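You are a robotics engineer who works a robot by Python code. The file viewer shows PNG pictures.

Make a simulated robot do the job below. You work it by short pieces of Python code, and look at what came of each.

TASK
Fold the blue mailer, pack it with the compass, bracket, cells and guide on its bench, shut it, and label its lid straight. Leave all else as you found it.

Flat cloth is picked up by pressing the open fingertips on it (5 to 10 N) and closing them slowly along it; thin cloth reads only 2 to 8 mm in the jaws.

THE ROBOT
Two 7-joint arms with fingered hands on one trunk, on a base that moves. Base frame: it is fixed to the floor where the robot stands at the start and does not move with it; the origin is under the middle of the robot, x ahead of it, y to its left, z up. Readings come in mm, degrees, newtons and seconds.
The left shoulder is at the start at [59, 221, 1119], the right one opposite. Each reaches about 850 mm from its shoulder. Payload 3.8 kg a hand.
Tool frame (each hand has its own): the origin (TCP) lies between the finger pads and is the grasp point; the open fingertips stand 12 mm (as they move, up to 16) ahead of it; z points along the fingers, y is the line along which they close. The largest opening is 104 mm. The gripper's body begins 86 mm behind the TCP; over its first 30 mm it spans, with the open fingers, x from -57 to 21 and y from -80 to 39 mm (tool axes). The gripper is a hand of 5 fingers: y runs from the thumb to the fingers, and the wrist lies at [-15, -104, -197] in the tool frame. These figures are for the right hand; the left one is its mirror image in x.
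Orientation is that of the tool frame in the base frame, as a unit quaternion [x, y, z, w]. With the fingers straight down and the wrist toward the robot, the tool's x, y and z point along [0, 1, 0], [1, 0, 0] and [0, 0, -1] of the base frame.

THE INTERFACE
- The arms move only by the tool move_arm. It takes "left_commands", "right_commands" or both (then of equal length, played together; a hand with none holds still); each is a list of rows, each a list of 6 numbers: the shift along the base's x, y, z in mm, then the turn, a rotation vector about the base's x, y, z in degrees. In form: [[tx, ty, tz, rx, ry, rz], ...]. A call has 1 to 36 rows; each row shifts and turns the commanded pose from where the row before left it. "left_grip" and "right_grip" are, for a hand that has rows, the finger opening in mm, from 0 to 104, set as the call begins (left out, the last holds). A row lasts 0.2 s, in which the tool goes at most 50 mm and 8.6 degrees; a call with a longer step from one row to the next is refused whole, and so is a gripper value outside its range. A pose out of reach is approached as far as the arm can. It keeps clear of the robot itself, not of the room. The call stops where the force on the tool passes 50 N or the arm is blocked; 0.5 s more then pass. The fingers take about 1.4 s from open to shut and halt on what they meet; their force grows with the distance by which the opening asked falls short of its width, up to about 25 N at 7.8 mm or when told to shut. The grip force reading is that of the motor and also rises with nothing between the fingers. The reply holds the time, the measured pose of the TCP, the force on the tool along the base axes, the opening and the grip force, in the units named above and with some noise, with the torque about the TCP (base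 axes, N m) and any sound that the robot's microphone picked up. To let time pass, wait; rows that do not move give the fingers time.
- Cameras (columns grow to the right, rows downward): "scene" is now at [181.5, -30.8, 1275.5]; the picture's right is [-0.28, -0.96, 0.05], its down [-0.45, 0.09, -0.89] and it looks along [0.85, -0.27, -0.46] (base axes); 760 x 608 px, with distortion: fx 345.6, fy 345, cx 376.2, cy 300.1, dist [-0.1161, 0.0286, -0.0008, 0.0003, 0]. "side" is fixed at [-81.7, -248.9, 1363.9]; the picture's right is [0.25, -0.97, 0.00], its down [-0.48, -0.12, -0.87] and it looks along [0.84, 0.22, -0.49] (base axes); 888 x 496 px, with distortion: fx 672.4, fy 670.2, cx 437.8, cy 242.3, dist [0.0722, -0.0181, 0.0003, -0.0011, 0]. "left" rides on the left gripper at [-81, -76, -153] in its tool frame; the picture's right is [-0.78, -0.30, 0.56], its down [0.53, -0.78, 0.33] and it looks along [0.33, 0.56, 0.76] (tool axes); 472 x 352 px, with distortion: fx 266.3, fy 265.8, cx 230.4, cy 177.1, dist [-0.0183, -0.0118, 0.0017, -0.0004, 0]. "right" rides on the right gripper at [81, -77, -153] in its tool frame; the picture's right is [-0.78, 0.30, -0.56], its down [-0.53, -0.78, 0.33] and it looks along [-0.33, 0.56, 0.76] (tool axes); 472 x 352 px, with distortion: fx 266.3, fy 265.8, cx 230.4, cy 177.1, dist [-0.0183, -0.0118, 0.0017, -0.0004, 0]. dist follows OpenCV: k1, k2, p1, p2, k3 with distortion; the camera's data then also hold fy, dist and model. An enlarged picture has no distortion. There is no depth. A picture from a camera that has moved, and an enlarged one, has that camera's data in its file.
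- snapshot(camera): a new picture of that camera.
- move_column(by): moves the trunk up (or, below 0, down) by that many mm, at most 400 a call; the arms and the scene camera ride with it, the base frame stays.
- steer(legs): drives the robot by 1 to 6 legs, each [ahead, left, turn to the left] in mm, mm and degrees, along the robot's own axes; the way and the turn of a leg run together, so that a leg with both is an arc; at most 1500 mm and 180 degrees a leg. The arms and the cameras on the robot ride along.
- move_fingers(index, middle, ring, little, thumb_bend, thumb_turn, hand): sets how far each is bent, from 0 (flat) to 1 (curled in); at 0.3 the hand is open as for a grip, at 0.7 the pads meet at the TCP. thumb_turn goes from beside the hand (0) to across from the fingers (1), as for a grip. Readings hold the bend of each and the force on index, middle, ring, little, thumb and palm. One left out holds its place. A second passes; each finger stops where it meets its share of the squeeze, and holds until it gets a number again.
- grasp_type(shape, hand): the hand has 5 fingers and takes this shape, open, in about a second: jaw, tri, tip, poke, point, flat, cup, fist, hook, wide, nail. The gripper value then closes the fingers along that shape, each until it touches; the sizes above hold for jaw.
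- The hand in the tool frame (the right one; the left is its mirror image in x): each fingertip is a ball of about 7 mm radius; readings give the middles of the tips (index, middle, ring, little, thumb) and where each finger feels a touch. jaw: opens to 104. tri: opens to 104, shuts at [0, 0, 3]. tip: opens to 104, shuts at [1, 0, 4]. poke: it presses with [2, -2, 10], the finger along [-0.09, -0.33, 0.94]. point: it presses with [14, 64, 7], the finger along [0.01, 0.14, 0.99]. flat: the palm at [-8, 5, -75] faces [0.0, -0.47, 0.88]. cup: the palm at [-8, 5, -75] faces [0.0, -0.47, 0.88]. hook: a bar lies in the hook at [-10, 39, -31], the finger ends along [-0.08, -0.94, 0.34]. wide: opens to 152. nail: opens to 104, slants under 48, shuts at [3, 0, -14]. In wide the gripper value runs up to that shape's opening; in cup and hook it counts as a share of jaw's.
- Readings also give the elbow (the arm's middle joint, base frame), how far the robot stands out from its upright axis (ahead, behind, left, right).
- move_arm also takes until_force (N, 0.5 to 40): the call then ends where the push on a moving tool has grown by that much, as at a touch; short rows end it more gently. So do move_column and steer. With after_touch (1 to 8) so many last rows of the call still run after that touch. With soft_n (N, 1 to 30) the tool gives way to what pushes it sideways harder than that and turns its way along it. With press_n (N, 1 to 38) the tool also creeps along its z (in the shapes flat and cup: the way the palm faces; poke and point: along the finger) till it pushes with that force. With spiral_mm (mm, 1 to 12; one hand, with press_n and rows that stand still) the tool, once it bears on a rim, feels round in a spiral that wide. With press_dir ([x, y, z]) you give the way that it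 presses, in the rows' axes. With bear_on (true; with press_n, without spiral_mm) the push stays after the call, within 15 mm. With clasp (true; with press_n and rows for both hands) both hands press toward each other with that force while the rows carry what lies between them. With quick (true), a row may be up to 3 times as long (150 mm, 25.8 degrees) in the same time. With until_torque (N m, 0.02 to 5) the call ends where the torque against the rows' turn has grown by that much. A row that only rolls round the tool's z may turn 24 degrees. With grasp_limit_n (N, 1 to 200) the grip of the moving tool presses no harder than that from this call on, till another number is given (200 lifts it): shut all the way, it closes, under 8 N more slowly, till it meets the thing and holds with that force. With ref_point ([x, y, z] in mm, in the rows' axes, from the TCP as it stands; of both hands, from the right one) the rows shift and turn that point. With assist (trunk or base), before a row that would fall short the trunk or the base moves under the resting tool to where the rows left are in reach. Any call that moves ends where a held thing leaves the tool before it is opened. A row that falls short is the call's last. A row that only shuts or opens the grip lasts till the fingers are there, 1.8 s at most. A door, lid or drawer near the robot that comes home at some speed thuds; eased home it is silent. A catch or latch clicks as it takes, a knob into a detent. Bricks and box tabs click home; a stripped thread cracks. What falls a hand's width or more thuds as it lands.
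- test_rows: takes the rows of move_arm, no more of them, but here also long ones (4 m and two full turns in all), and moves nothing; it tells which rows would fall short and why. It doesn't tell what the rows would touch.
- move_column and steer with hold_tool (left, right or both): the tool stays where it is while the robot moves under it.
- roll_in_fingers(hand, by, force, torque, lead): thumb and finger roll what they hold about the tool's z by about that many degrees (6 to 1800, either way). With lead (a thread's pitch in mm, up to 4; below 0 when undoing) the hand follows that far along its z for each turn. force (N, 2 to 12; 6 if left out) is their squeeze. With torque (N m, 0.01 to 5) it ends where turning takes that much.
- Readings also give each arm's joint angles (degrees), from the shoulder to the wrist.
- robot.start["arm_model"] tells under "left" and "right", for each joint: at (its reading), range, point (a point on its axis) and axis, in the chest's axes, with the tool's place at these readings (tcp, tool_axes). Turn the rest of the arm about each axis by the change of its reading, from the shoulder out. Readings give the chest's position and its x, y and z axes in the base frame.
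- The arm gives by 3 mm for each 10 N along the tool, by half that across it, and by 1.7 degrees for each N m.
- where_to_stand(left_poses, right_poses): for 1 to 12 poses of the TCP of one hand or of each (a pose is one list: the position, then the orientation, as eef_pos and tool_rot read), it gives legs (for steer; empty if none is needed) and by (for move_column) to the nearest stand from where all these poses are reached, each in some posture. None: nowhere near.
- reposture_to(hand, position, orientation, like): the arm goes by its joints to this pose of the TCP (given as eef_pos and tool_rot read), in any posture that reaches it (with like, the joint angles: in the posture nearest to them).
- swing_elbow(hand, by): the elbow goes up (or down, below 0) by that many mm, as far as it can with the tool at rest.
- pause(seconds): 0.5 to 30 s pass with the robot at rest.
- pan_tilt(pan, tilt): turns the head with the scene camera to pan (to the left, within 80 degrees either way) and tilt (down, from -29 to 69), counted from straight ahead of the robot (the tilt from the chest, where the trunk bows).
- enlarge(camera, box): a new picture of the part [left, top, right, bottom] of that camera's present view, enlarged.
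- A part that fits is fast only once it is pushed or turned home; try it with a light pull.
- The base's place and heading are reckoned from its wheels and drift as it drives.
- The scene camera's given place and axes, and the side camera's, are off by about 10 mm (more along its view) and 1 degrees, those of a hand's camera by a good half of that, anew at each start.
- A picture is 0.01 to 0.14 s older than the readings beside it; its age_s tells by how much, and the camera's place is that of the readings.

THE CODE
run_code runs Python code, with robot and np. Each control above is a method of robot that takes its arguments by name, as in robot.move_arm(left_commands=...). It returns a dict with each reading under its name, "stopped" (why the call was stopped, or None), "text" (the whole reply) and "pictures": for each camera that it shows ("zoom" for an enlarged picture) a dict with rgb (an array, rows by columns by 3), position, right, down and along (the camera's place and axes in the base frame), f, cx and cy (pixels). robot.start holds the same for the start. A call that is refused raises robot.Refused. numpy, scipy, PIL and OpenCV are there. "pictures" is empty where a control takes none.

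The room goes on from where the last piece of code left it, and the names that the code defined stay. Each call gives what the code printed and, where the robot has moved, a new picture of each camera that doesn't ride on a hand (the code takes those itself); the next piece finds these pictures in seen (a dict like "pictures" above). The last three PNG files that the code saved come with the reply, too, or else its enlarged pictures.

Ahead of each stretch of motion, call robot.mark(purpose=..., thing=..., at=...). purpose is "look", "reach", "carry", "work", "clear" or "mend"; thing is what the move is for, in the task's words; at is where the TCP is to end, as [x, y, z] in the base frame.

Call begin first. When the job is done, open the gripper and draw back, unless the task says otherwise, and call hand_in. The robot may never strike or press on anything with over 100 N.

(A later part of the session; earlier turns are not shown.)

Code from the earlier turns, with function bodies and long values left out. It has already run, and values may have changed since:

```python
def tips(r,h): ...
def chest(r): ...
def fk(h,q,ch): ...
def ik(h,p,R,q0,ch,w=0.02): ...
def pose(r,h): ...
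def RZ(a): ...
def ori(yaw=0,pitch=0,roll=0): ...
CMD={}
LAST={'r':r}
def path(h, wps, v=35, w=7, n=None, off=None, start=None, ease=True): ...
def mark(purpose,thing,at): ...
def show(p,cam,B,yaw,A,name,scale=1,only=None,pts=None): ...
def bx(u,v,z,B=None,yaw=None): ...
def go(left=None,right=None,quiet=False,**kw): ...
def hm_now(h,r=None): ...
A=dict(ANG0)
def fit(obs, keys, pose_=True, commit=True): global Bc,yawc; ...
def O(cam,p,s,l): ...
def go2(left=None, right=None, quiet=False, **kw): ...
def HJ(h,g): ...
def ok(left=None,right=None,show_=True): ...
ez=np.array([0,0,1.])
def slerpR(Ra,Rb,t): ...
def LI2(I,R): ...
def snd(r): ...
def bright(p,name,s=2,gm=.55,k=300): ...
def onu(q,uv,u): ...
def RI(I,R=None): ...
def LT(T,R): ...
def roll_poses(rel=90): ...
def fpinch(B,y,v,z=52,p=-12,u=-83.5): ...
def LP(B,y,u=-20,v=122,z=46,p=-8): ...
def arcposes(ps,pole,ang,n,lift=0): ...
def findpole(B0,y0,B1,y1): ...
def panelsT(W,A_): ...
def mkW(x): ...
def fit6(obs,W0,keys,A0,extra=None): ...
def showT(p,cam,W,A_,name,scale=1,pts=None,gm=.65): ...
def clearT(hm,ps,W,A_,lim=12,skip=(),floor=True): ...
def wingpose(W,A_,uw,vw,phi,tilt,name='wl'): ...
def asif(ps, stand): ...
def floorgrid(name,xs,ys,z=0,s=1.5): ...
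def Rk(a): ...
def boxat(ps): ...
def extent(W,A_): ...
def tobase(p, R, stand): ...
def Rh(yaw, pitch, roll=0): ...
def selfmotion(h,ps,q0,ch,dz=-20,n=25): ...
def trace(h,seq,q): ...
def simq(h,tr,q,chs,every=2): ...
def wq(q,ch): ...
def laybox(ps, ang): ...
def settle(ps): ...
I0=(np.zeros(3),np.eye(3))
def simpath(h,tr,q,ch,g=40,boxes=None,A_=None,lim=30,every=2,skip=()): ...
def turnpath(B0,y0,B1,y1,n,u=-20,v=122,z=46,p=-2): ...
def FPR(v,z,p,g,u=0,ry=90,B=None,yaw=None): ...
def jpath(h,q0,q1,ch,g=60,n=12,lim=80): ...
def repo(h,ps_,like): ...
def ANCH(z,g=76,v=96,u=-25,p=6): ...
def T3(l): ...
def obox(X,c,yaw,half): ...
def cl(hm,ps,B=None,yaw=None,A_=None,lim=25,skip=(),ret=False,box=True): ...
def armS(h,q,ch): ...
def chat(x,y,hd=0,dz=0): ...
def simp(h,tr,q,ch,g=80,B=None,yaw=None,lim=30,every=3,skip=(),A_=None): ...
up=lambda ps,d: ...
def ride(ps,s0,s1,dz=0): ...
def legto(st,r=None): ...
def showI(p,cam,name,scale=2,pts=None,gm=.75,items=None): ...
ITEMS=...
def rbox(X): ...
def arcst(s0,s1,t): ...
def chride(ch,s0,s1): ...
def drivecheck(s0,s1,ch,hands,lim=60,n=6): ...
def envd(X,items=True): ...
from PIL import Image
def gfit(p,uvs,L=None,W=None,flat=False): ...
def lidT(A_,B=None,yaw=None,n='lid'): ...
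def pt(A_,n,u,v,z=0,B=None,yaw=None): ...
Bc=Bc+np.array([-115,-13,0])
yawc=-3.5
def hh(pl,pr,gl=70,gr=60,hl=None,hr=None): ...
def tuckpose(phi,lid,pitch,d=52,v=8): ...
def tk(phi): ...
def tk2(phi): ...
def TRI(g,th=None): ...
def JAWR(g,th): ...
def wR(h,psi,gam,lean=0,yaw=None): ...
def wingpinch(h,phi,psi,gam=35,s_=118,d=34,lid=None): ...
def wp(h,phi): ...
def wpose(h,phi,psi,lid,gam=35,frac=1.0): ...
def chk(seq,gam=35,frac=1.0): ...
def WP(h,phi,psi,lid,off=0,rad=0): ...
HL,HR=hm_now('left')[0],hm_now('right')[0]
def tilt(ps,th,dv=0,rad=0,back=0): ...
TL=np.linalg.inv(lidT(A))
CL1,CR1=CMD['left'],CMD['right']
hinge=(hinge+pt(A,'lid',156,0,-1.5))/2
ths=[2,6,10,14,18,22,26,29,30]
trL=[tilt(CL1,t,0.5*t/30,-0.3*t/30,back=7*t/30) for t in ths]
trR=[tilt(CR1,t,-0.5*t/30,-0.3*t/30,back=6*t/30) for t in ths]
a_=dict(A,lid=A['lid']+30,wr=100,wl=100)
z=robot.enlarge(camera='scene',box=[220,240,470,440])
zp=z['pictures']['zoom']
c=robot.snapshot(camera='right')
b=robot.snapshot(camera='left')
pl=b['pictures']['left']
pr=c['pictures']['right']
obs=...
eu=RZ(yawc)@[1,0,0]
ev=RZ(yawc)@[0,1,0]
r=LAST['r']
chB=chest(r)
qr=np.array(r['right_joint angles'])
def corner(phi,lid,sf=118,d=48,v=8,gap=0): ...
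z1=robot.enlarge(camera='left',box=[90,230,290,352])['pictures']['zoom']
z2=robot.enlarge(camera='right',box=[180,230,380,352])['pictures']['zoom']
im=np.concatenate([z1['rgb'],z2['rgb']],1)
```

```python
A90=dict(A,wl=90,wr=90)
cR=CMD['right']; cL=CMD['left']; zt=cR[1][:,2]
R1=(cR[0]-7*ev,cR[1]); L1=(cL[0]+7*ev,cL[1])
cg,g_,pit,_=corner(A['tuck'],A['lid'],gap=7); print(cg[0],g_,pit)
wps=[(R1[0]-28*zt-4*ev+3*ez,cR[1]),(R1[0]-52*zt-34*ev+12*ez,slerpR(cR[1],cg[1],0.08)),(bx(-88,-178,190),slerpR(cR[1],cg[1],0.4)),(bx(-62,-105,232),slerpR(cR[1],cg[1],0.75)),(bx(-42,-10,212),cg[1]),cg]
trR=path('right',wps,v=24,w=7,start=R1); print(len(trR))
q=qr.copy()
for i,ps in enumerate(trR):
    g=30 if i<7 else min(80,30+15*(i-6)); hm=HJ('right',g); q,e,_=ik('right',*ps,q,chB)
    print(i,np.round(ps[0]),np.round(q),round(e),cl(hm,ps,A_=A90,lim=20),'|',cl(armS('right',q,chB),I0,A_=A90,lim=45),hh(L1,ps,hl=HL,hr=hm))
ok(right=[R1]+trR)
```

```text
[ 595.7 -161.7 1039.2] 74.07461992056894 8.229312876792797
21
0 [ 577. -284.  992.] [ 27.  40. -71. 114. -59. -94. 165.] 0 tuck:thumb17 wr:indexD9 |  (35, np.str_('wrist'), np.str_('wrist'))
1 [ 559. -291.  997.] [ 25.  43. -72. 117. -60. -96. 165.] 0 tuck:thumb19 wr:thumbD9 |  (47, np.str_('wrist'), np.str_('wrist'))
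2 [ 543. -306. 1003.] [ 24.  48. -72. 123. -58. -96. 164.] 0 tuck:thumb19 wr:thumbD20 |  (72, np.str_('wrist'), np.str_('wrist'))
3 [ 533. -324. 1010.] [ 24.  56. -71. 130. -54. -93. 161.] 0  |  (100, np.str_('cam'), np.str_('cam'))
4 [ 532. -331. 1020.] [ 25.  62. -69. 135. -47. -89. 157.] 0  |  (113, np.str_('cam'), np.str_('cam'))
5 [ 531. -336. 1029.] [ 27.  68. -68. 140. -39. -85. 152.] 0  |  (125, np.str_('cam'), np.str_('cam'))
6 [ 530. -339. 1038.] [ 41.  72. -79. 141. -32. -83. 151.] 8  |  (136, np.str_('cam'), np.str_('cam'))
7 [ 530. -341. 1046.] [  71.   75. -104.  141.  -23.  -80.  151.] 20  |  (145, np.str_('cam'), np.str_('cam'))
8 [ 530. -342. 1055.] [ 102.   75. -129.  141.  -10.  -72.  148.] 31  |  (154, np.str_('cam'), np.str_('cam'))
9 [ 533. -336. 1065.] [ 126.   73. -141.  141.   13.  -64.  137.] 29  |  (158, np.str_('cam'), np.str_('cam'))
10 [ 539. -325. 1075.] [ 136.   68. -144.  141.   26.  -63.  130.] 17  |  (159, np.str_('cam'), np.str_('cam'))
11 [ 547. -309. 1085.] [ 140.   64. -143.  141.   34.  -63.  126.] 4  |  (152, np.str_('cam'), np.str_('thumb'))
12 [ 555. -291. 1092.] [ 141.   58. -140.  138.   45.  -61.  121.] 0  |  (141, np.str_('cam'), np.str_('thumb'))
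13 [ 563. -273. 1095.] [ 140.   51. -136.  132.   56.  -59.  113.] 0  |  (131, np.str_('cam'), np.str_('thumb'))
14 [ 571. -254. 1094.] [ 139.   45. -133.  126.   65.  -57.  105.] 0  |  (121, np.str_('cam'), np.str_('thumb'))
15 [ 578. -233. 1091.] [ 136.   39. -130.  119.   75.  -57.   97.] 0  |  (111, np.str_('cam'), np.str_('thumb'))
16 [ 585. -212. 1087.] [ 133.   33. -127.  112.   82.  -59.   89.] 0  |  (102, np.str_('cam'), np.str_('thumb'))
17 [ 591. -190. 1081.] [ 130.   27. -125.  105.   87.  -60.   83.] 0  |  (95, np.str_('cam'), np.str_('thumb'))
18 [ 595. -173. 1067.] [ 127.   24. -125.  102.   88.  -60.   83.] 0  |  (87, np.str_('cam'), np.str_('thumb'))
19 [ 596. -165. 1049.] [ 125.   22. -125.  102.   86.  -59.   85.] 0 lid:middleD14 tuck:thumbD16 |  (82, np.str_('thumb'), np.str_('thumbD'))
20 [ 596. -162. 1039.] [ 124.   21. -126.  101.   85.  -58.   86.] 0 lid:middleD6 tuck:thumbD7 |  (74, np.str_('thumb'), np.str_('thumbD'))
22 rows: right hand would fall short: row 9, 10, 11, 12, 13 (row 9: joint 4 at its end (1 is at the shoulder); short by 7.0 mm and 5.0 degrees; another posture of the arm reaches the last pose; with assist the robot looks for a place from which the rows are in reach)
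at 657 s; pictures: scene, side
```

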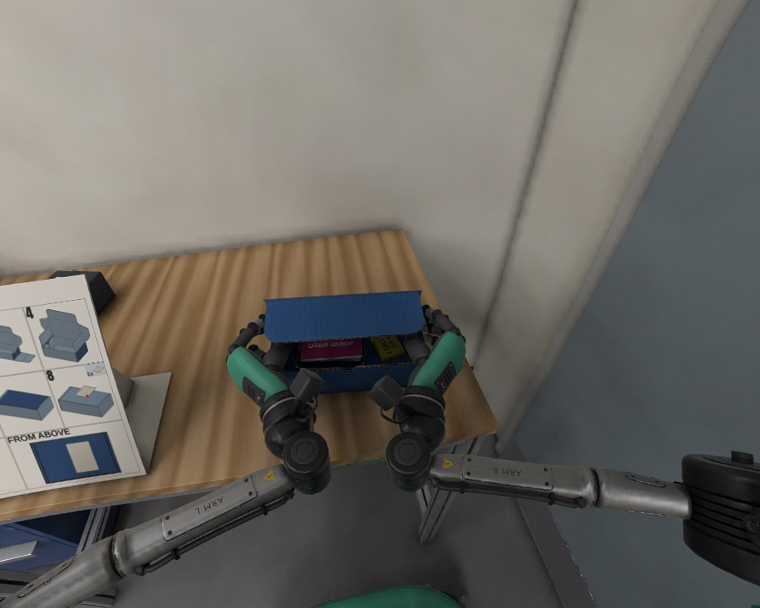

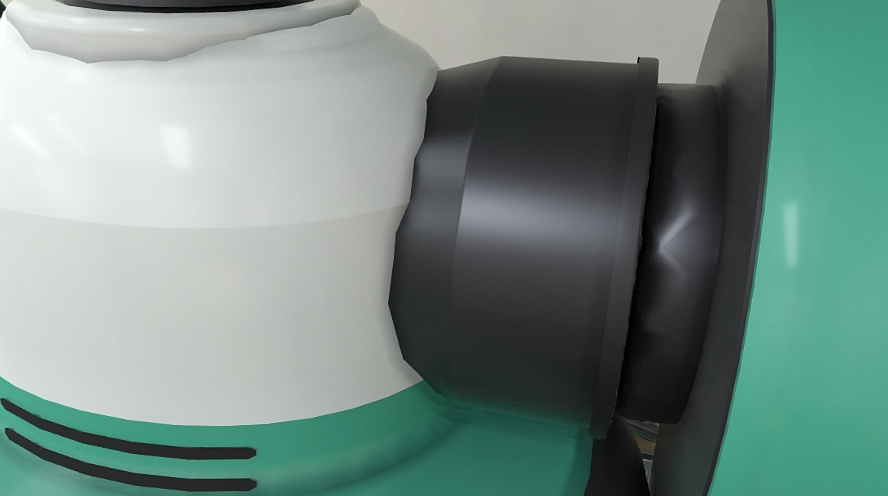

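```python
wps=[(R1[0]-26*zt-5*ev+3*ez,cR[1]),(R1[0]-42*zt-36*ev+10*ez,slerpR(cR[1],cg[1],0.03)),(bx(-38,-200,172),slerpR(cR[1],cg[1],0.25)),(bx(-5,-160,228),slerpR(cR[1],cg[1],0.6)),(bx(-22,-55,226),slerpR(cR[1],cg[1],0.92)),(bx(-38,2,200),cg[1]),cg]
trR=path('right',wps,v=26,w=7.5,start=R1); print(len(trR))
q=qr.copy()
for i,ps in enumerate(trR):
    g=30 if i<7 else min(80,30+15*(i-6)); hm=HJ('right',g); q,e,_=ik('right',*ps,q,chB)
    print(i,np.round(ps[0]),np.round(q),round(e),np.round(fk('right',q,chB)[2][3]),cl(hm,ps,A_=A90,lim=20),'|',cl(armS('right',q,chB),I0,A_=A90,lim=45),hh(L1,ps,hl=HL,hr=hm)[0])
ok(right=[R1]+trR)
```

```text
21
0 [ 577. -284.  993.] [ 27.  40. -71. 114. -59. -94. 165.] 0 [ 224. -513. 1033.] tuck:thumb17 wr:indexD9 |  36
1 [ 558. -293.  998.] [ 25.  43. -71. 118. -59. -96. 165.] 0 [ 214. -526. 1039.] tuck:thumb19 wr:thumbD8 |  50
2 [ 545. -314. 1003.] [ 24.  49. -71. 123. -58. -95. 165.] 0 [ 201. -549. 1055.] wr:thumbD20 |  77
3 [ 545. -336. 1011.] [ 24.  57. -70. 128. -53. -92. 164.] 0 [ 192. -575. 1082.]  |  105
4 [ 557. -354. 1020.] [ 26.  64. -67. 131. -45. -85. 161.] 0 [ 187. -597. 1114.]  |  125
5 [ 570. -366. 1029.] [ 30.  70. -65. 134. -35. -78. 156.] 0 [ 183. -611. 1143.]  |  141
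6 [ 580. -369. 1038.] [ 33.  74. -63. 135. -25. -72. 149.] 0 [ 182. -619. 1163.]  |  153
7 [ 590. -366. 1051.] [ 38.  75. -60. 136. -13. -68. 139.] 0 [ 184. -622. 1177.]  |  162
8 [ 600. -359. 1066.] [ 43.  75. -58. 135.  -0. -66. 127.] 0 [ 192. -622. 1184.]  |  172
9 [ 608. -351. 1080.] [ 49.  73. -57. 133.  13. -66. 114.] 0 [ 205. -618. 1186.]  |  181
10 [ 613. -340. 1089.] [ 54.  70. -56. 131.  23. -68. 103.] 0 [ 223. -612. 1185.]  |  187
11 [ 614. -329. 1091.] [ 59.  66. -56. 128.  31. -72.  93.] 0 [ 241. -604. 1184.]  |  188
12 [ 614. -312. 1091.] [ 63.  61. -57. 125.  38. -77.  86.] 0 [ 264. -591. 1182.]  |  183
13 [ 613. -291. 1091.] [ 67.  55. -58. 121.  42. -82.  79.] 0 [ 290. -573. 1180.]  |  172
14 [ 612. -266. 1090.] [ 70.  49. -60. 116.  46. -88.  75.] 0 [ 317. -550. 1182.]  |  155
15 [ 610. -241. 1090.] [ 73.  43. -62. 112.  49. -92.  71.] 0 [ 340. -525. 1185.]  |  138
16 [ 608. -217. 1088.] [ 76.  37. -63. 107.  50. -95.  69.] 0 [ 359. -501. 1188.]  |  122
17 [ 604. -193. 1081.] [ 77.  32. -65. 104.  51. -97.  68.] 0 [ 371. -479. 1188.]  |  106
18 [ 600. -172. 1069.] [ 77.  28. -67. 101.  51. -98.  68.] 0 [ 380. -461. 1186.]  |  92
19 [ 597. -163. 1050.] [ 75.  27. -68. 101.  49. -97.  69.] 0 [ 380. -456. 1178.] lid:middleD15 tuck:thumbD17 |  81
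20 [ 596. -162. 1039.] [ 74.  27. -69. 101.  48. -96.  70.] 0 [ 378. -456. 1173.] lid:middleD6 tuck:thumbD7 |  74
22 rows: every row is in reach
at 657 s; pictures: scene, side
```

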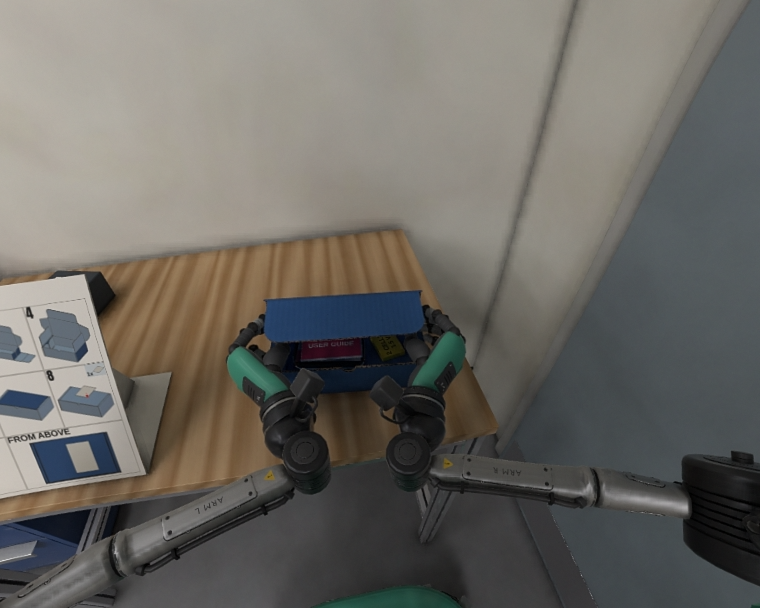

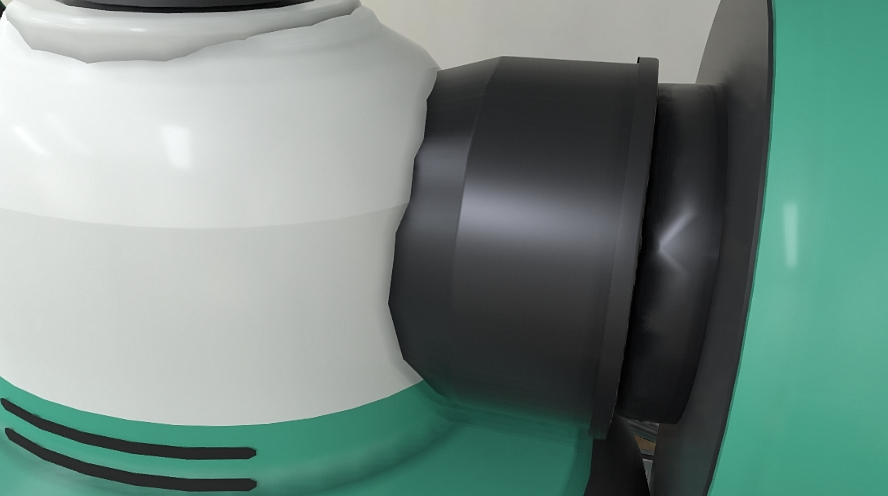

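```python
mark('clear','blue mailer',trR[5][0])
r=go(left=path('left',[L1],n=2),right=path('right',[R1],n=2),grasp_limit_n=7)
r=go2(right=[CMD['right']]*2,right_grip=30,grasp_limit_n=200)
z=robot.enlarge(camera='scene',box=[220,240,470,440]); zp=z['pictures']['zoom']; show(zp,'scene',Bc,yawc,A90,'z.png',1,only=['front','lid','tuck'])
```

```text
left off by [ 0.2 -3.1  0.3]
t 657.6 stopped: None
  left [611.9, -57.5, 990.5] F [-0.8, 5.9, 2.6] M [-0.12, -0.01, 0.11] gap 0.0 gf 7.6 ff [12.2, 0.6, 0.0, 0.0, 6.3, 0.0] elb [ 267.  207. 1020.]
  right [585.5, -281.9, 990.5] F [0.4, -4.5, -0.4] M [0.11, 0.0, -0.08] gap 1.1 gf 7.2 ff [10.7, 0.5, 0.1, 0.0, 6.5, 0.1] elb [ 228. -506. 1030.]
  extra {'left_touch': [[-9.7, 5.0, 5.9], [6.9, -1.3, 5.1], None, None, [0.6, -3.3, 2.5]], 'right_touch': [[7.0, 6.1, 4.8], [-8.8, -1.7, 5.0], None, None, [-1.1, -3.1, 0.8]], "left joints allow a turn about the tool's z of": [170.0, -90.0], "right joints allow a turn about the tool's z of": [100.0, -170.0]}
t 659.3 stopped: None
  left [613.2, -56.8, 990.8] F [-0.9, 2.7, 1.9] M [-0.11, 0.0, 0.07] gap 0.0 gf 7.1 ff [8.0, 0.9, 0.0, 0.0, 5.7, 0.1] elb [ 266.  208. 1021.]
  right [586.0, -280.5, 988.7] F [0.3, -1.0, 0.1] M [-0.01, -0.04, 0.02] gap 31.7 gf 0.0 ff [0.6, 0.0, 0.0, 0.1, 0.0, 0.1] elb [ 230. -510. 1029.]
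  extra {'left_mean force': [-0.22, 4.44, 3.05], 'left_touch': [[-10.1, 3.1, 5.9], [8.1, -2.1, 3.6], None, None, [1.0, -4.4, 1.6]], 'right_mean force': [-0.38, -2.21, -0.59], 'right_touch': [[7.6, 17.3, 4.6], None, None, None, None], "right joints allow a turn about the tool's z of": [100.0, -170.0]}
at 659 s; pictures: scene, side, z.png
```

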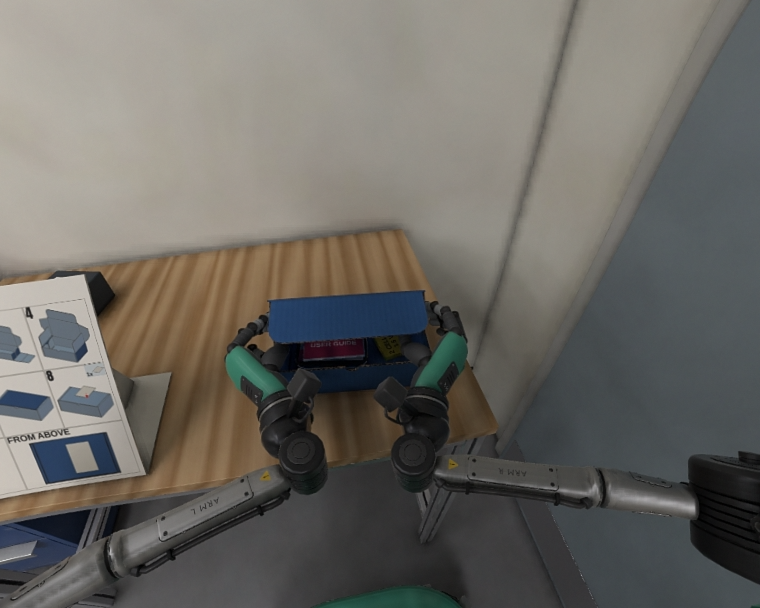

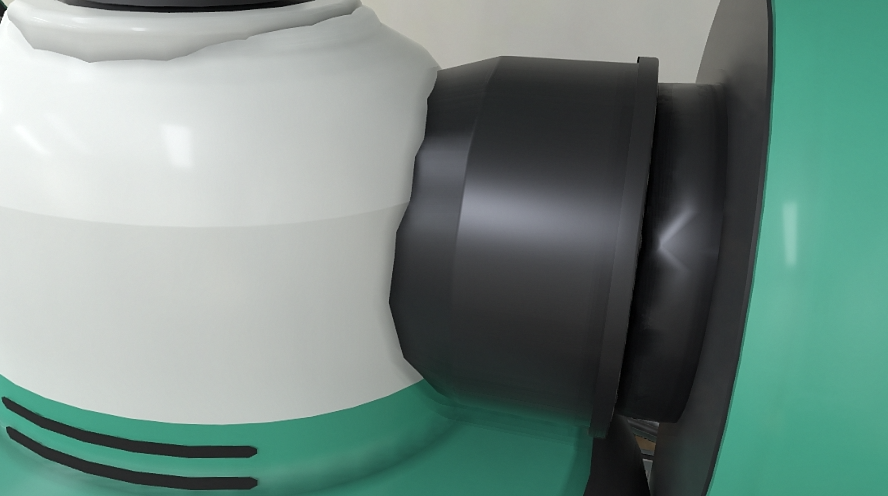

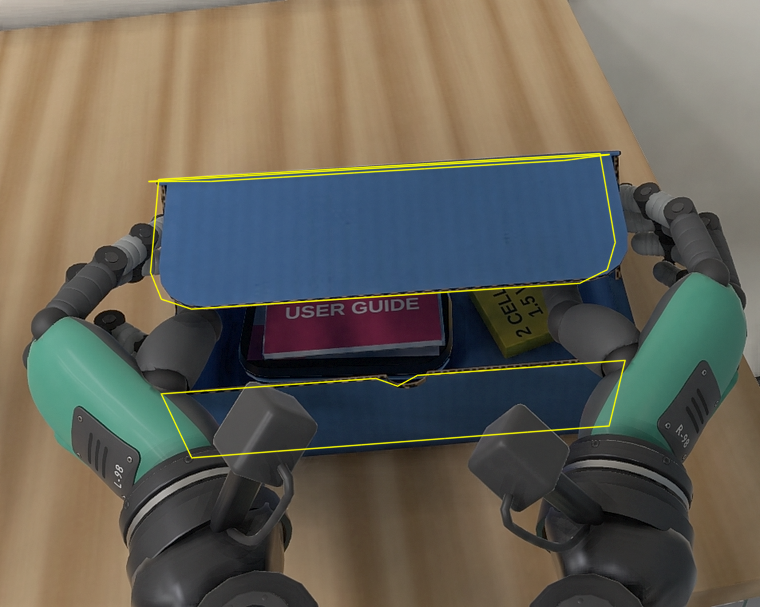

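```python
Bc=Bc-5.8*ev
cR=CMD['right']; zt=cR[1][:,2]
cg,g_,pit,_=corner(A['tuck'],A['lid'],gap=9)
wps=[(cR[0]-26*zt-12*ev+4*ez,cR[1]),(cR[0]-42*zt-42*ev+11*ez,slerpR(cR[1],cg[1],0.03)),(bx(-36,-200,172),slerpR(cR[1],cg[1],0.25)),(bx(-2,-158,228),slerpR(cR[1],cg[1],0.6)),(bx(-22,-55,226),slerpR(cR[1],cg[1],0.92)),(bx(-38,2,202),cg[1]),cg]
trR=path('right',wps,v=26,w=7.5)
for i in range(5): print(cl(HJ('right',30),trR[i],A_=A90,lim=20))
if ok(right=trR):
    r=go2(right=trR[:5],quiet=True)
    mark('reach','blue mailer',cg[0])
    r=go2(right=trR[5:],right_grip=round(g_))
    print(r['right_joint angles'])
z=robot.enlarge(camera='scene',box=[220,240,470,440]); zp=z['pictures']['zoom']; show(zp,'scene',Bc,yawc,A90,'z.png',1,only=['front','lid','tuck'])
c=robot.snapshot(camera='right'); show(c['pictures']['right'],'right',Bc,yawc,A90,'c.png',2,only=['front','lid','tuck','sl'])
```

```text
tuck:thumb17 wr:indexD3
tuck:thumb19 wr:thumbD8
wr:thumbD18


21 rows: every row is in reach
right off by [ 2.9  1.5 -1.9]
right off by [-0.  -2.   2.9]
t 665.1 stopped: None
  left [611.4, -58.9, 989.0] F [-1.2, 0.8, 1.8] M [-0.08, 0.02, 0.05] gap 0.0 gf 7.3 ff [7.5, 0.6, 0.1, 0.0, 6.0, 0.0] elb [ 267.  207. 1018.]
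  right [595.4, -169.5, 1043.8] F [-0.5, 0.9, -0.8] M [-0.04, 0.02, 0.01] gap 75.1 gf 0.0 ff [0.1, 0.0, 0.0, 0.0, 0.0, 0.0] elb [ 375. -458. 1161.]
  extra {'left_touch': [[-10.6, 2.4, 6.5], [6.8, -1.8, 5.1], None, None, [1.7, -4.7, 2.0]], "right joints allow a turn about the tool's z of": [110.0, -150.0]}
[71.7, 27.6, -65.2, 102.5, 46.2, -97.9, 67.7]
at 665 s; pictures: scene, side, z.png, c.png
```

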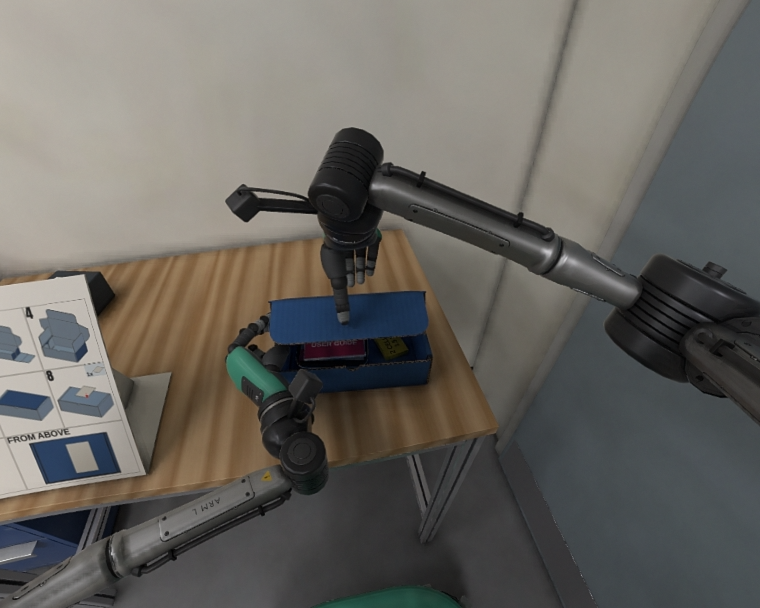

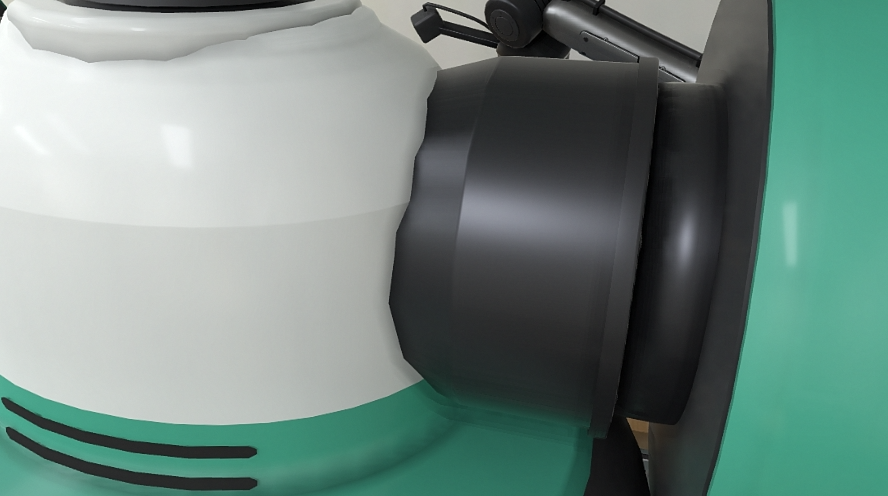

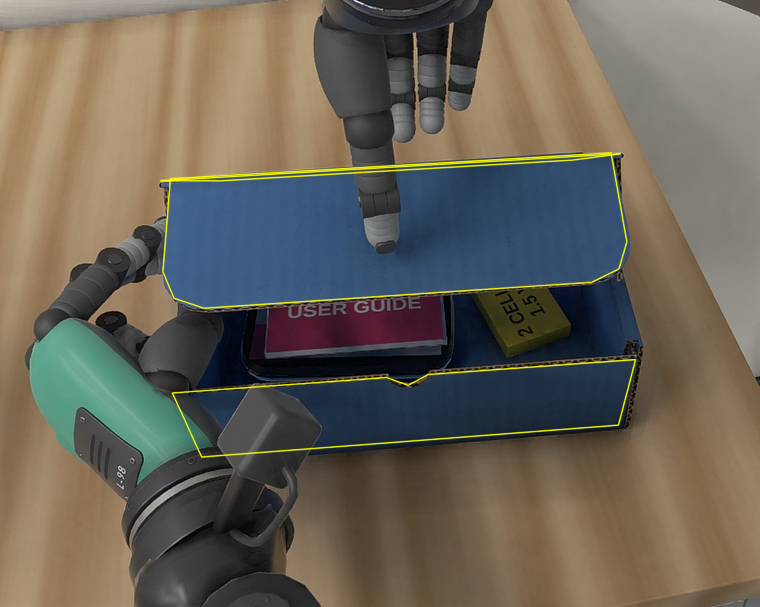

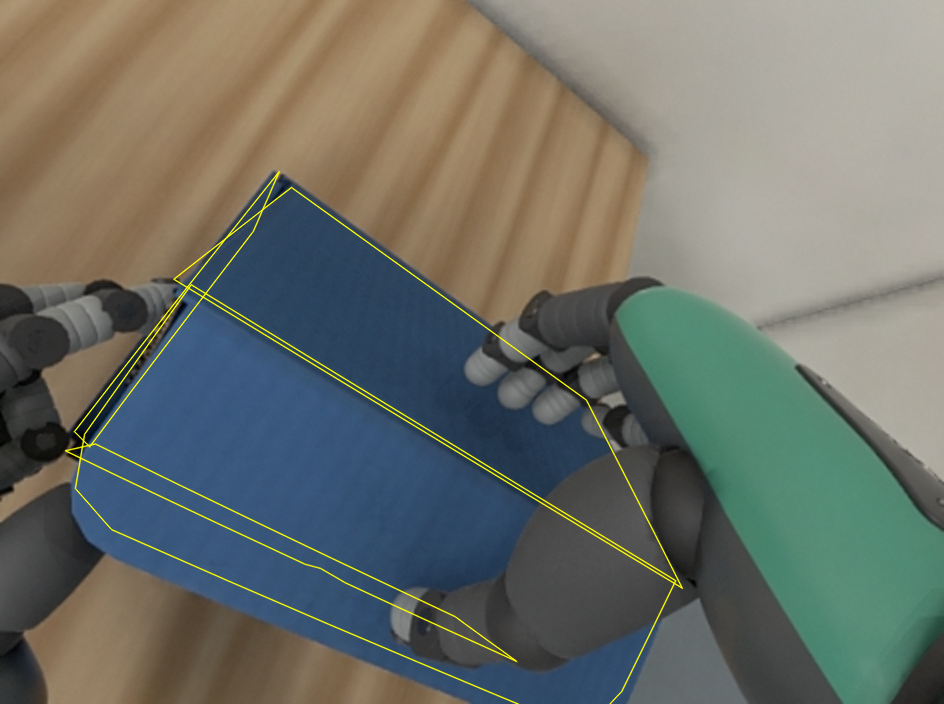

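```python
pr=c['pictures']['right']
obs=O('scene',zp,1,[(160,182,'lid',309.5,114.5),(622,156,'lid',309.5,-114.5),(408,386,'front',-146,0),(205,309,'tuck',380,90),(592,285,'tuck',380,-90),(636,360,'front',-156,-122.5),(625,426,'base',-80,-125.5)])
obs+=O('right',pr,2,[(178,293,'lid',309.5,114.5),(103,546,'tuck',380,90),(279,173,'back',156,122.5)])
fit(obs,['front','back','lid','tuck'])
eu=RZ(yawc)@[1,0,0]; ev=RZ(yawc)@[0,1,0]; A90=dict(A,wl=90,wr=90)
cg,g_,pit,_=corner(A['tuck'],A['lid'],gap=0.5,v=3); print(cg[0],g_,pit)
tr=path('right',[cg],v=4,n=4)
r=go(right=tr,right_grip=round(g_),until_force=2.5)
r=LAST['r']; chB=chest(r); ql=np.array(r['left_joint angles'])
cL=CMD['left']; zt=cL[1][:,2]
PLw=(np.array([545,45,1075.]),ori(10,-20,-10))
wps=[(cL[0]-26*zt+12*ev+4*ez,cL[1]),(cL[0]-42*zt+42*ev+11*ez,slerpR(cL[1],PLw[1],0.03)),(bx(-70,200,165),slerpR(cL[1],PLw[1],0.35)),PLw]
trL=path('left',wps,v=26,w=7.5); q=ql.copy(); HRn=hm_now('right')[0]
for i,ps in enumerate(trL):
    hm=TRI(30); q,e,_=ik('left',*ps,q,chB)
    print(i,np.round(ps[0]),np.round(q),round(e),np.round(fk('left',q,chB)[2][3]),cl(hm,ps,A_=A90,lim=25),'|',cl(armS('left',q,chB),I0,A_=A90,lim=50),hh(ps,pose(r,'right'),hl=hm,hr=HRn)[0])
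ok(left=trL)
```

```text
fit [ 635.8 -180.4  863.3] -6.0 {'front': np.float64(81.6), 'back': np.float64(89.9), 'lid': np.float64(49.1), 'tuck': np.float64(55.2)} res [ 0.9  1.7 -0.4  0.9  0.6 -0.1 -0.4  0.2  0.9 -1.   0.3 -0.   0.1 -0.  -1.4 -2.   0.6 -1.7 -0.2  1.7]
[ 592.2 -172.9 1033.1] 68.5333176497272 9.338634686616059
t 666.3 stopped: None
  left [611.4, -58.9, 988.9] F [-0.9, 3.2, 2.0] M [-0.07, 0.01, 0.03] gap 0.0 gf 7.2 ff [7.4, 0.6, 0.0, 0.1, 5.9, 0.1] elb [ 267.  207. 1018.]
  right [591.2, -174.8, 1033.4] F [0.2, 0.1, 0.4] M [0.03, -0.03, 0.03] gap 70.3 gf 0.0 ff [0.1, 0.1, 0.0, 0.0, 0.1, 0.0] elb [ 374. -460. 1156.]
  extra {'left_touch': [[-10.4, 1.4, 5.9], [7.2, -2.2, 4.7], None, None, [1.1, -4.2, 1.4]], "right joints allow a turn about the tool's z of": [120.0, -150.0]}
0 [603. -53. 993.] [ 32.  29. -74. 107. -55. -91. 166.] 0 [ 261.  214. 1019.] front:littleM23 tuck:thumb14 wl:thumbD4 sl:littleM24 |  81
1 [589. -39. 998.] [ 31.  33. -74. 112. -55. -92. 166.] 0 [ 252.  230. 1022.] tuck:thumb16 wl:thumbD4 |  92
2 [ 580.  -18. 1003.] [ 30.  38. -73. 116. -54. -91. 165.] 0 [ 243.  253. 1032.] tuck:thumb20 wl:thumbD24 |  110
3 [ 578.    3. 1011.] [ 31.  44. -72. 121. -51. -89. 163.] 0 [ 236.  280. 1050.]  |  127
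4 [ 582.   14. 1017.] [ 32.  49. -72. 125. -45. -85. 157.] 0 [ 234.  299. 1069.]  |  117
5 [ 585.   20. 1022.] [ 35.  53. -71. 128. -39. -82. 151.] 0 [ 234.  314. 1086.]  |  107
6 [ 587.   25. 1027.] [ 37.  57. -70. 131. -33. -79. 144.] 0 [ 233.  326. 1103.]  |  98
7 [ 586.   29. 1034.] [ 40.  60. -69. 133. -26. -76. 137.] 0 [ 231.  337. 1120.]  |  90
8 [ 584.   33. 1040.] [ 43.  63. -68. 135. -18. -74. 130.] 0 [ 230.  345. 1136.]  |  85
9 [ 580.   37. 1046.] [ 46.  66. -68. 137. -10. -72. 122.] 0 [ 228.  352. 1151.]  |  81
10 [ 575.   40. 1053.] [ 49.  68. -67. 139.  -2. -71. 113.] 0 [ 227.  357. 1164.]  |  78
11 [ 568.   43. 1059.] [ 53.  69. -66. 140.   7. -72. 105.] 0 [ 227.  360. 1175.]  |  78
12 [ 559.   44. 1066.] [ 57.  70. -65. 141.  15. -73.  96.] 1 [ 230.  362. 1185.]  |  79
13 [ 550.   45. 1072.] [ 62.  70. -67. 141.  23. -75.  89.] 3 [ 236.  361. 1193.]  |  82
14 [ 545.   45. 1075.] [ 66.  70. -69. 141.  27. -76.  86.] 4 [ 240.  361. 1200.]  |  84
15 rows: every row is in reach
at 666 s; pictures: scene, side
```

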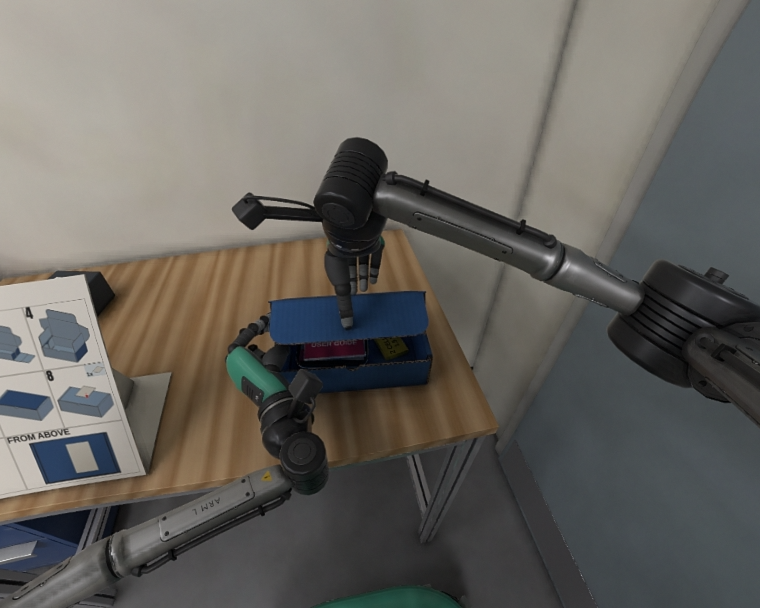

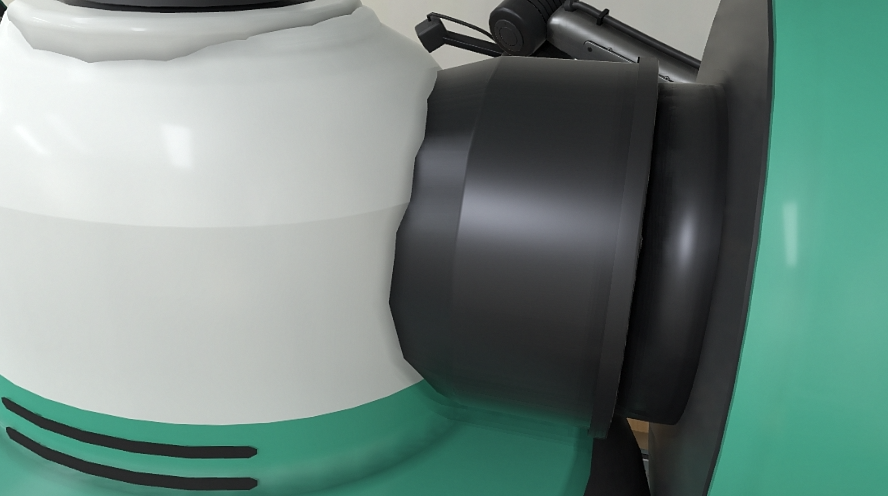

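```python
PLw=(np.array([630,95,1185.]),ori(-6))
wps=[(cL[0]-26*zt+9*ev+4*ez,cL[1]),(cL[0]-44*zt+38*ev+11*ez,slerpR(cL[1],PLw[1],0.03)),(bx(-36,196,172),slerpR(cL[1],PLw[1],0.27)),(bx(-14,212,240),slerpR(cL[1],PLw[1],0.68)),PLw]
trL=path('left',wps,v=26,w=7.5); q=ql.copy()
for i,ps in enumerate(trL):
    hm=TRI(30); q,e,_=ik('left',*ps,q,chB)
    print(i,np.round(ps[0]),np.round(q),round(e),np.round(fk('left',q,chB)[2][3]),cl(hm,ps,A_=A90,lim=50,skip=('front','sl','il','lid','stack')),'|',cl(armS('left',q,chB),I0,A_=A90,lim=60),hh(ps,pose(r,'right'),hl=hm,hr=HRn)[0])
ok(left=trL)
```

```text
0 [603. -54. 993.] [ 32.  29. -74. 107. -55. -91. 166.] 0 [ 261.  214. 1018.] tuck:thumb14 wl:thumbD4 |  80
1 [587. -40. 999.] [ 31.  33. -74. 112. -55. -92. 165.] 0 [ 252.  230. 1022.] tuck:thumb16 wl:thumbD6 |  91
2 [ 577.  -19. 1004.] [ 30.  38. -73. 117. -54. -91. 165.] 0 [ 242.  255. 1033.] tuck:thumb20 wl:thumbD26 |  109
3 [ 580.    1. 1014.] [ 31.  45. -72. 122. -49. -87. 161.] 0 [ 237.  283. 1053.] tuck:thumb29 wl:thumbD42 |  122
4 [ 596.    9. 1021.] [ 35.  50. -70. 125. -41. -82. 155.] 0 [ 241.  300. 1074.] tuck:thumb35 wl:thumbD46 |  100
5 [ 611.   15. 1028.] [ 38.  53. -69. 126. -33. -76. 149.] 0 [ 245.  313. 1093.] board:littleP46 tuck:thumb43 wl:thumbD49 |  80
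6 [ 621.   19. 1037.] [ 42.  56. -68. 127. -24. -71. 141.] 0 [ 247.  324. 1112.] board:littleP38 |  63
7 [ 628.   22. 1047.] [ 46.  59. -67. 128. -14. -68. 133.] 0 [ 250.  332. 1130.] board:littleP34 |  49
8 [ 633.   24. 1057.] [ 51.  61. -66. 128.  -3. -65. 123.] 0 [ 254.  337. 1146.] board:littleP31 |  37
9 [ 638.   25. 1069.] [ 56.  62. -66. 127.   8. -63. 113.] 0 [ 260.  340. 1161.] board:littleP31 |  28
10 [ 642.   27. 1081.] [ 61.  62. -65. 125.  19. -63. 102.] 0 [ 266.  340. 1174.] board:littleP32 |  24
11 [ 644.   30. 1095.] [ 66.  61. -65. 123.  30. -64.  91.] 0 [ 274.  339. 1186.] board:palm42 |  26
12 [ 644.   34. 1109.] [ 71.  60. -64. 120.  40. -66.  80.] 0 [ 282.  336. 1197.]  |  34
13 [ 643.   43. 1125.] [ 75.  59. -63. 117.  49. -70.  69.] 0 [ 289.  334. 1208.]  |  50
14 [ 640.   57. 1143.] [ 79.  58. -62. 113.  57. -74.  58.] 0 [ 295.  331. 1219.]  |  70
15 [ 636.   74. 1162.] [ 83.  57. -61. 109.  63. -79.  49.] 0 [ 300.  328. 1230.]  |  92
16 [ 632.   88. 1177.] [ 86.  56. -61. 106.  67. -83.  41.] 0 [ 305.  325. 1239.]  |  110
17 [ 630.   95. 1185.] [ 87.  56. -61. 104.  69. -86.  38.] 0 [ 307.  323. 1244.]  |  119
18 rows: every row is in reach
at 666 s; pictures: scene, side
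```

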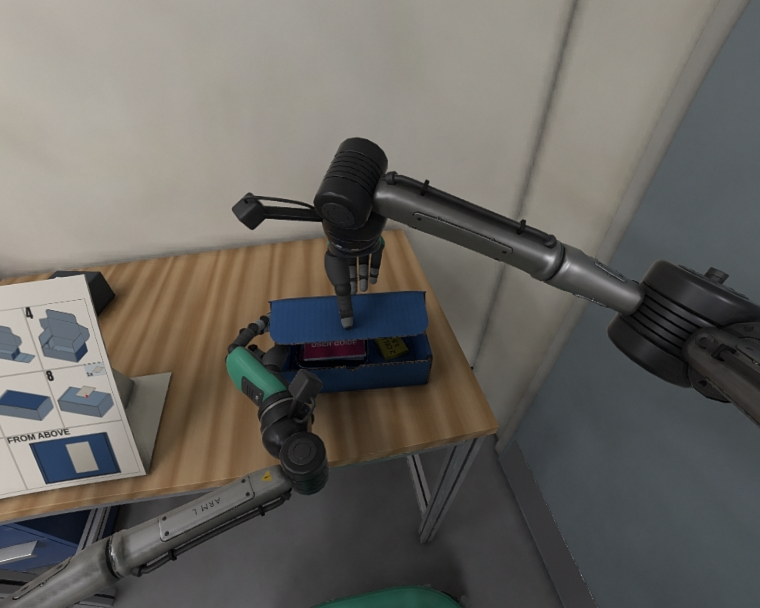

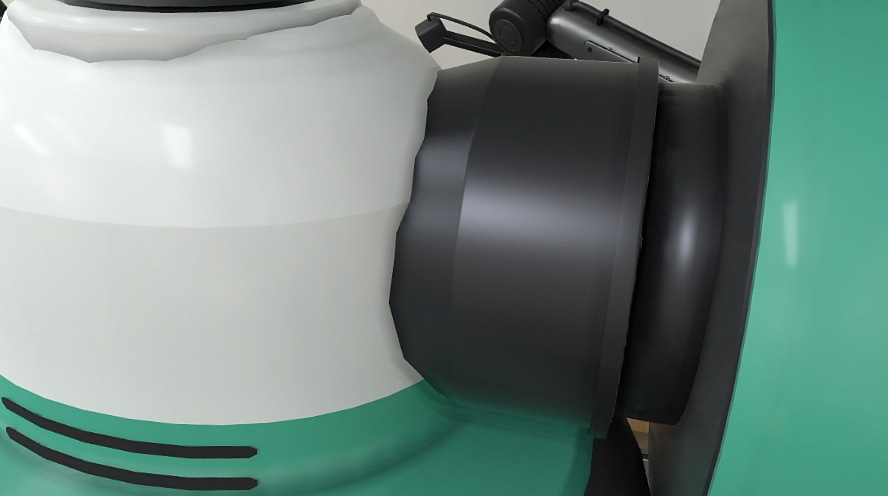

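```python
mark('clear','blue mailer',PLw[0])
r=go2(left=[CMD['left']]*2,left_grip=30,grasp_limit_n=200)
r=go2(left=trL); print(r['left_joint angles'])
z=robot.enlarge(camera='scene',box=[220,240,470,440]); zp=z['pictures']['zoom']; show(zp,'scene',Bc,yawc,A90,'z.png',1,only=['front','lid','tuck'])
b=robot.snapshot(camera='left'); show(b['pictures']['left'],'left',Bc,yawc,A90,'b.png',2,only=['front','lid','tuck','sl'])
c=robot.snapshot(camera='right'); show(c['pictures']['right'],'right',Bc,yawc,A90,'c.png',2,only=['lid','tuck'])
```

```text
t 668.0 stopped: None
  left [613.0, -60.6, 988.6] F [-0.1, 0.5, 0.1] M [0.02, 0.03, 0.02] gap 30.3 gf 0.1 ff [0.0, 0.0, 0.0, 0.0, 0.1, 0.1] elb [ 267.  207. 1018.]
  right [591.7, -175.3, 1033.2] F [0.5, 0.1, 0.9] M [-0.05, -0.03, 0.02] gap 70.9 gf 0.1 ff [0.2, 0.9, 0.1, 0.0, 0.0, 0.1] elb [ 374. -460. 1156.]
  extra {'left_mean force': [-0.37, 0.96, 0.72], 'right_mean force': [0.4, -0.03, 0.65], 'right_touch': [None, [-11.9, 42.5, 11.6], None, None, None], "left joints allow a turn about the tool's z of": [170.0, -90.0]}
t 672.1 stopped: None
  left [628.7, 96.4, 1185.6] F [0.5, -1.0, 0.3] M [-0.03, -0.02, 0.01] gap 30.5 gf 0.0 ff [0.1, 0.0, 0.0, 0.0, 0.1, 0.1] elb [ 310.  322. 1240.]
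  right [591.3, -171.9, 1032.7] F [1.1, 0.4, 1.9] M [-0.04, -0.07, 0.02] gap 70.8 gf 0.0 ff [0.0, 2.1, 0.0, 0.1, 0.0, 0.0] elb [ 369. -461. 1158.]
  extra {'right_touch': [None, [-11.5, 40.8, 12.0], None, None, None], "left joints allow a turn about the tool's z of": [110.0, -130.0]}
[85.0, 55.7, -58.2, 104.4, 68.0, -87.0, 37.4]
at 672 s; pictures: scene, side, z.png, b.png, c.png
```

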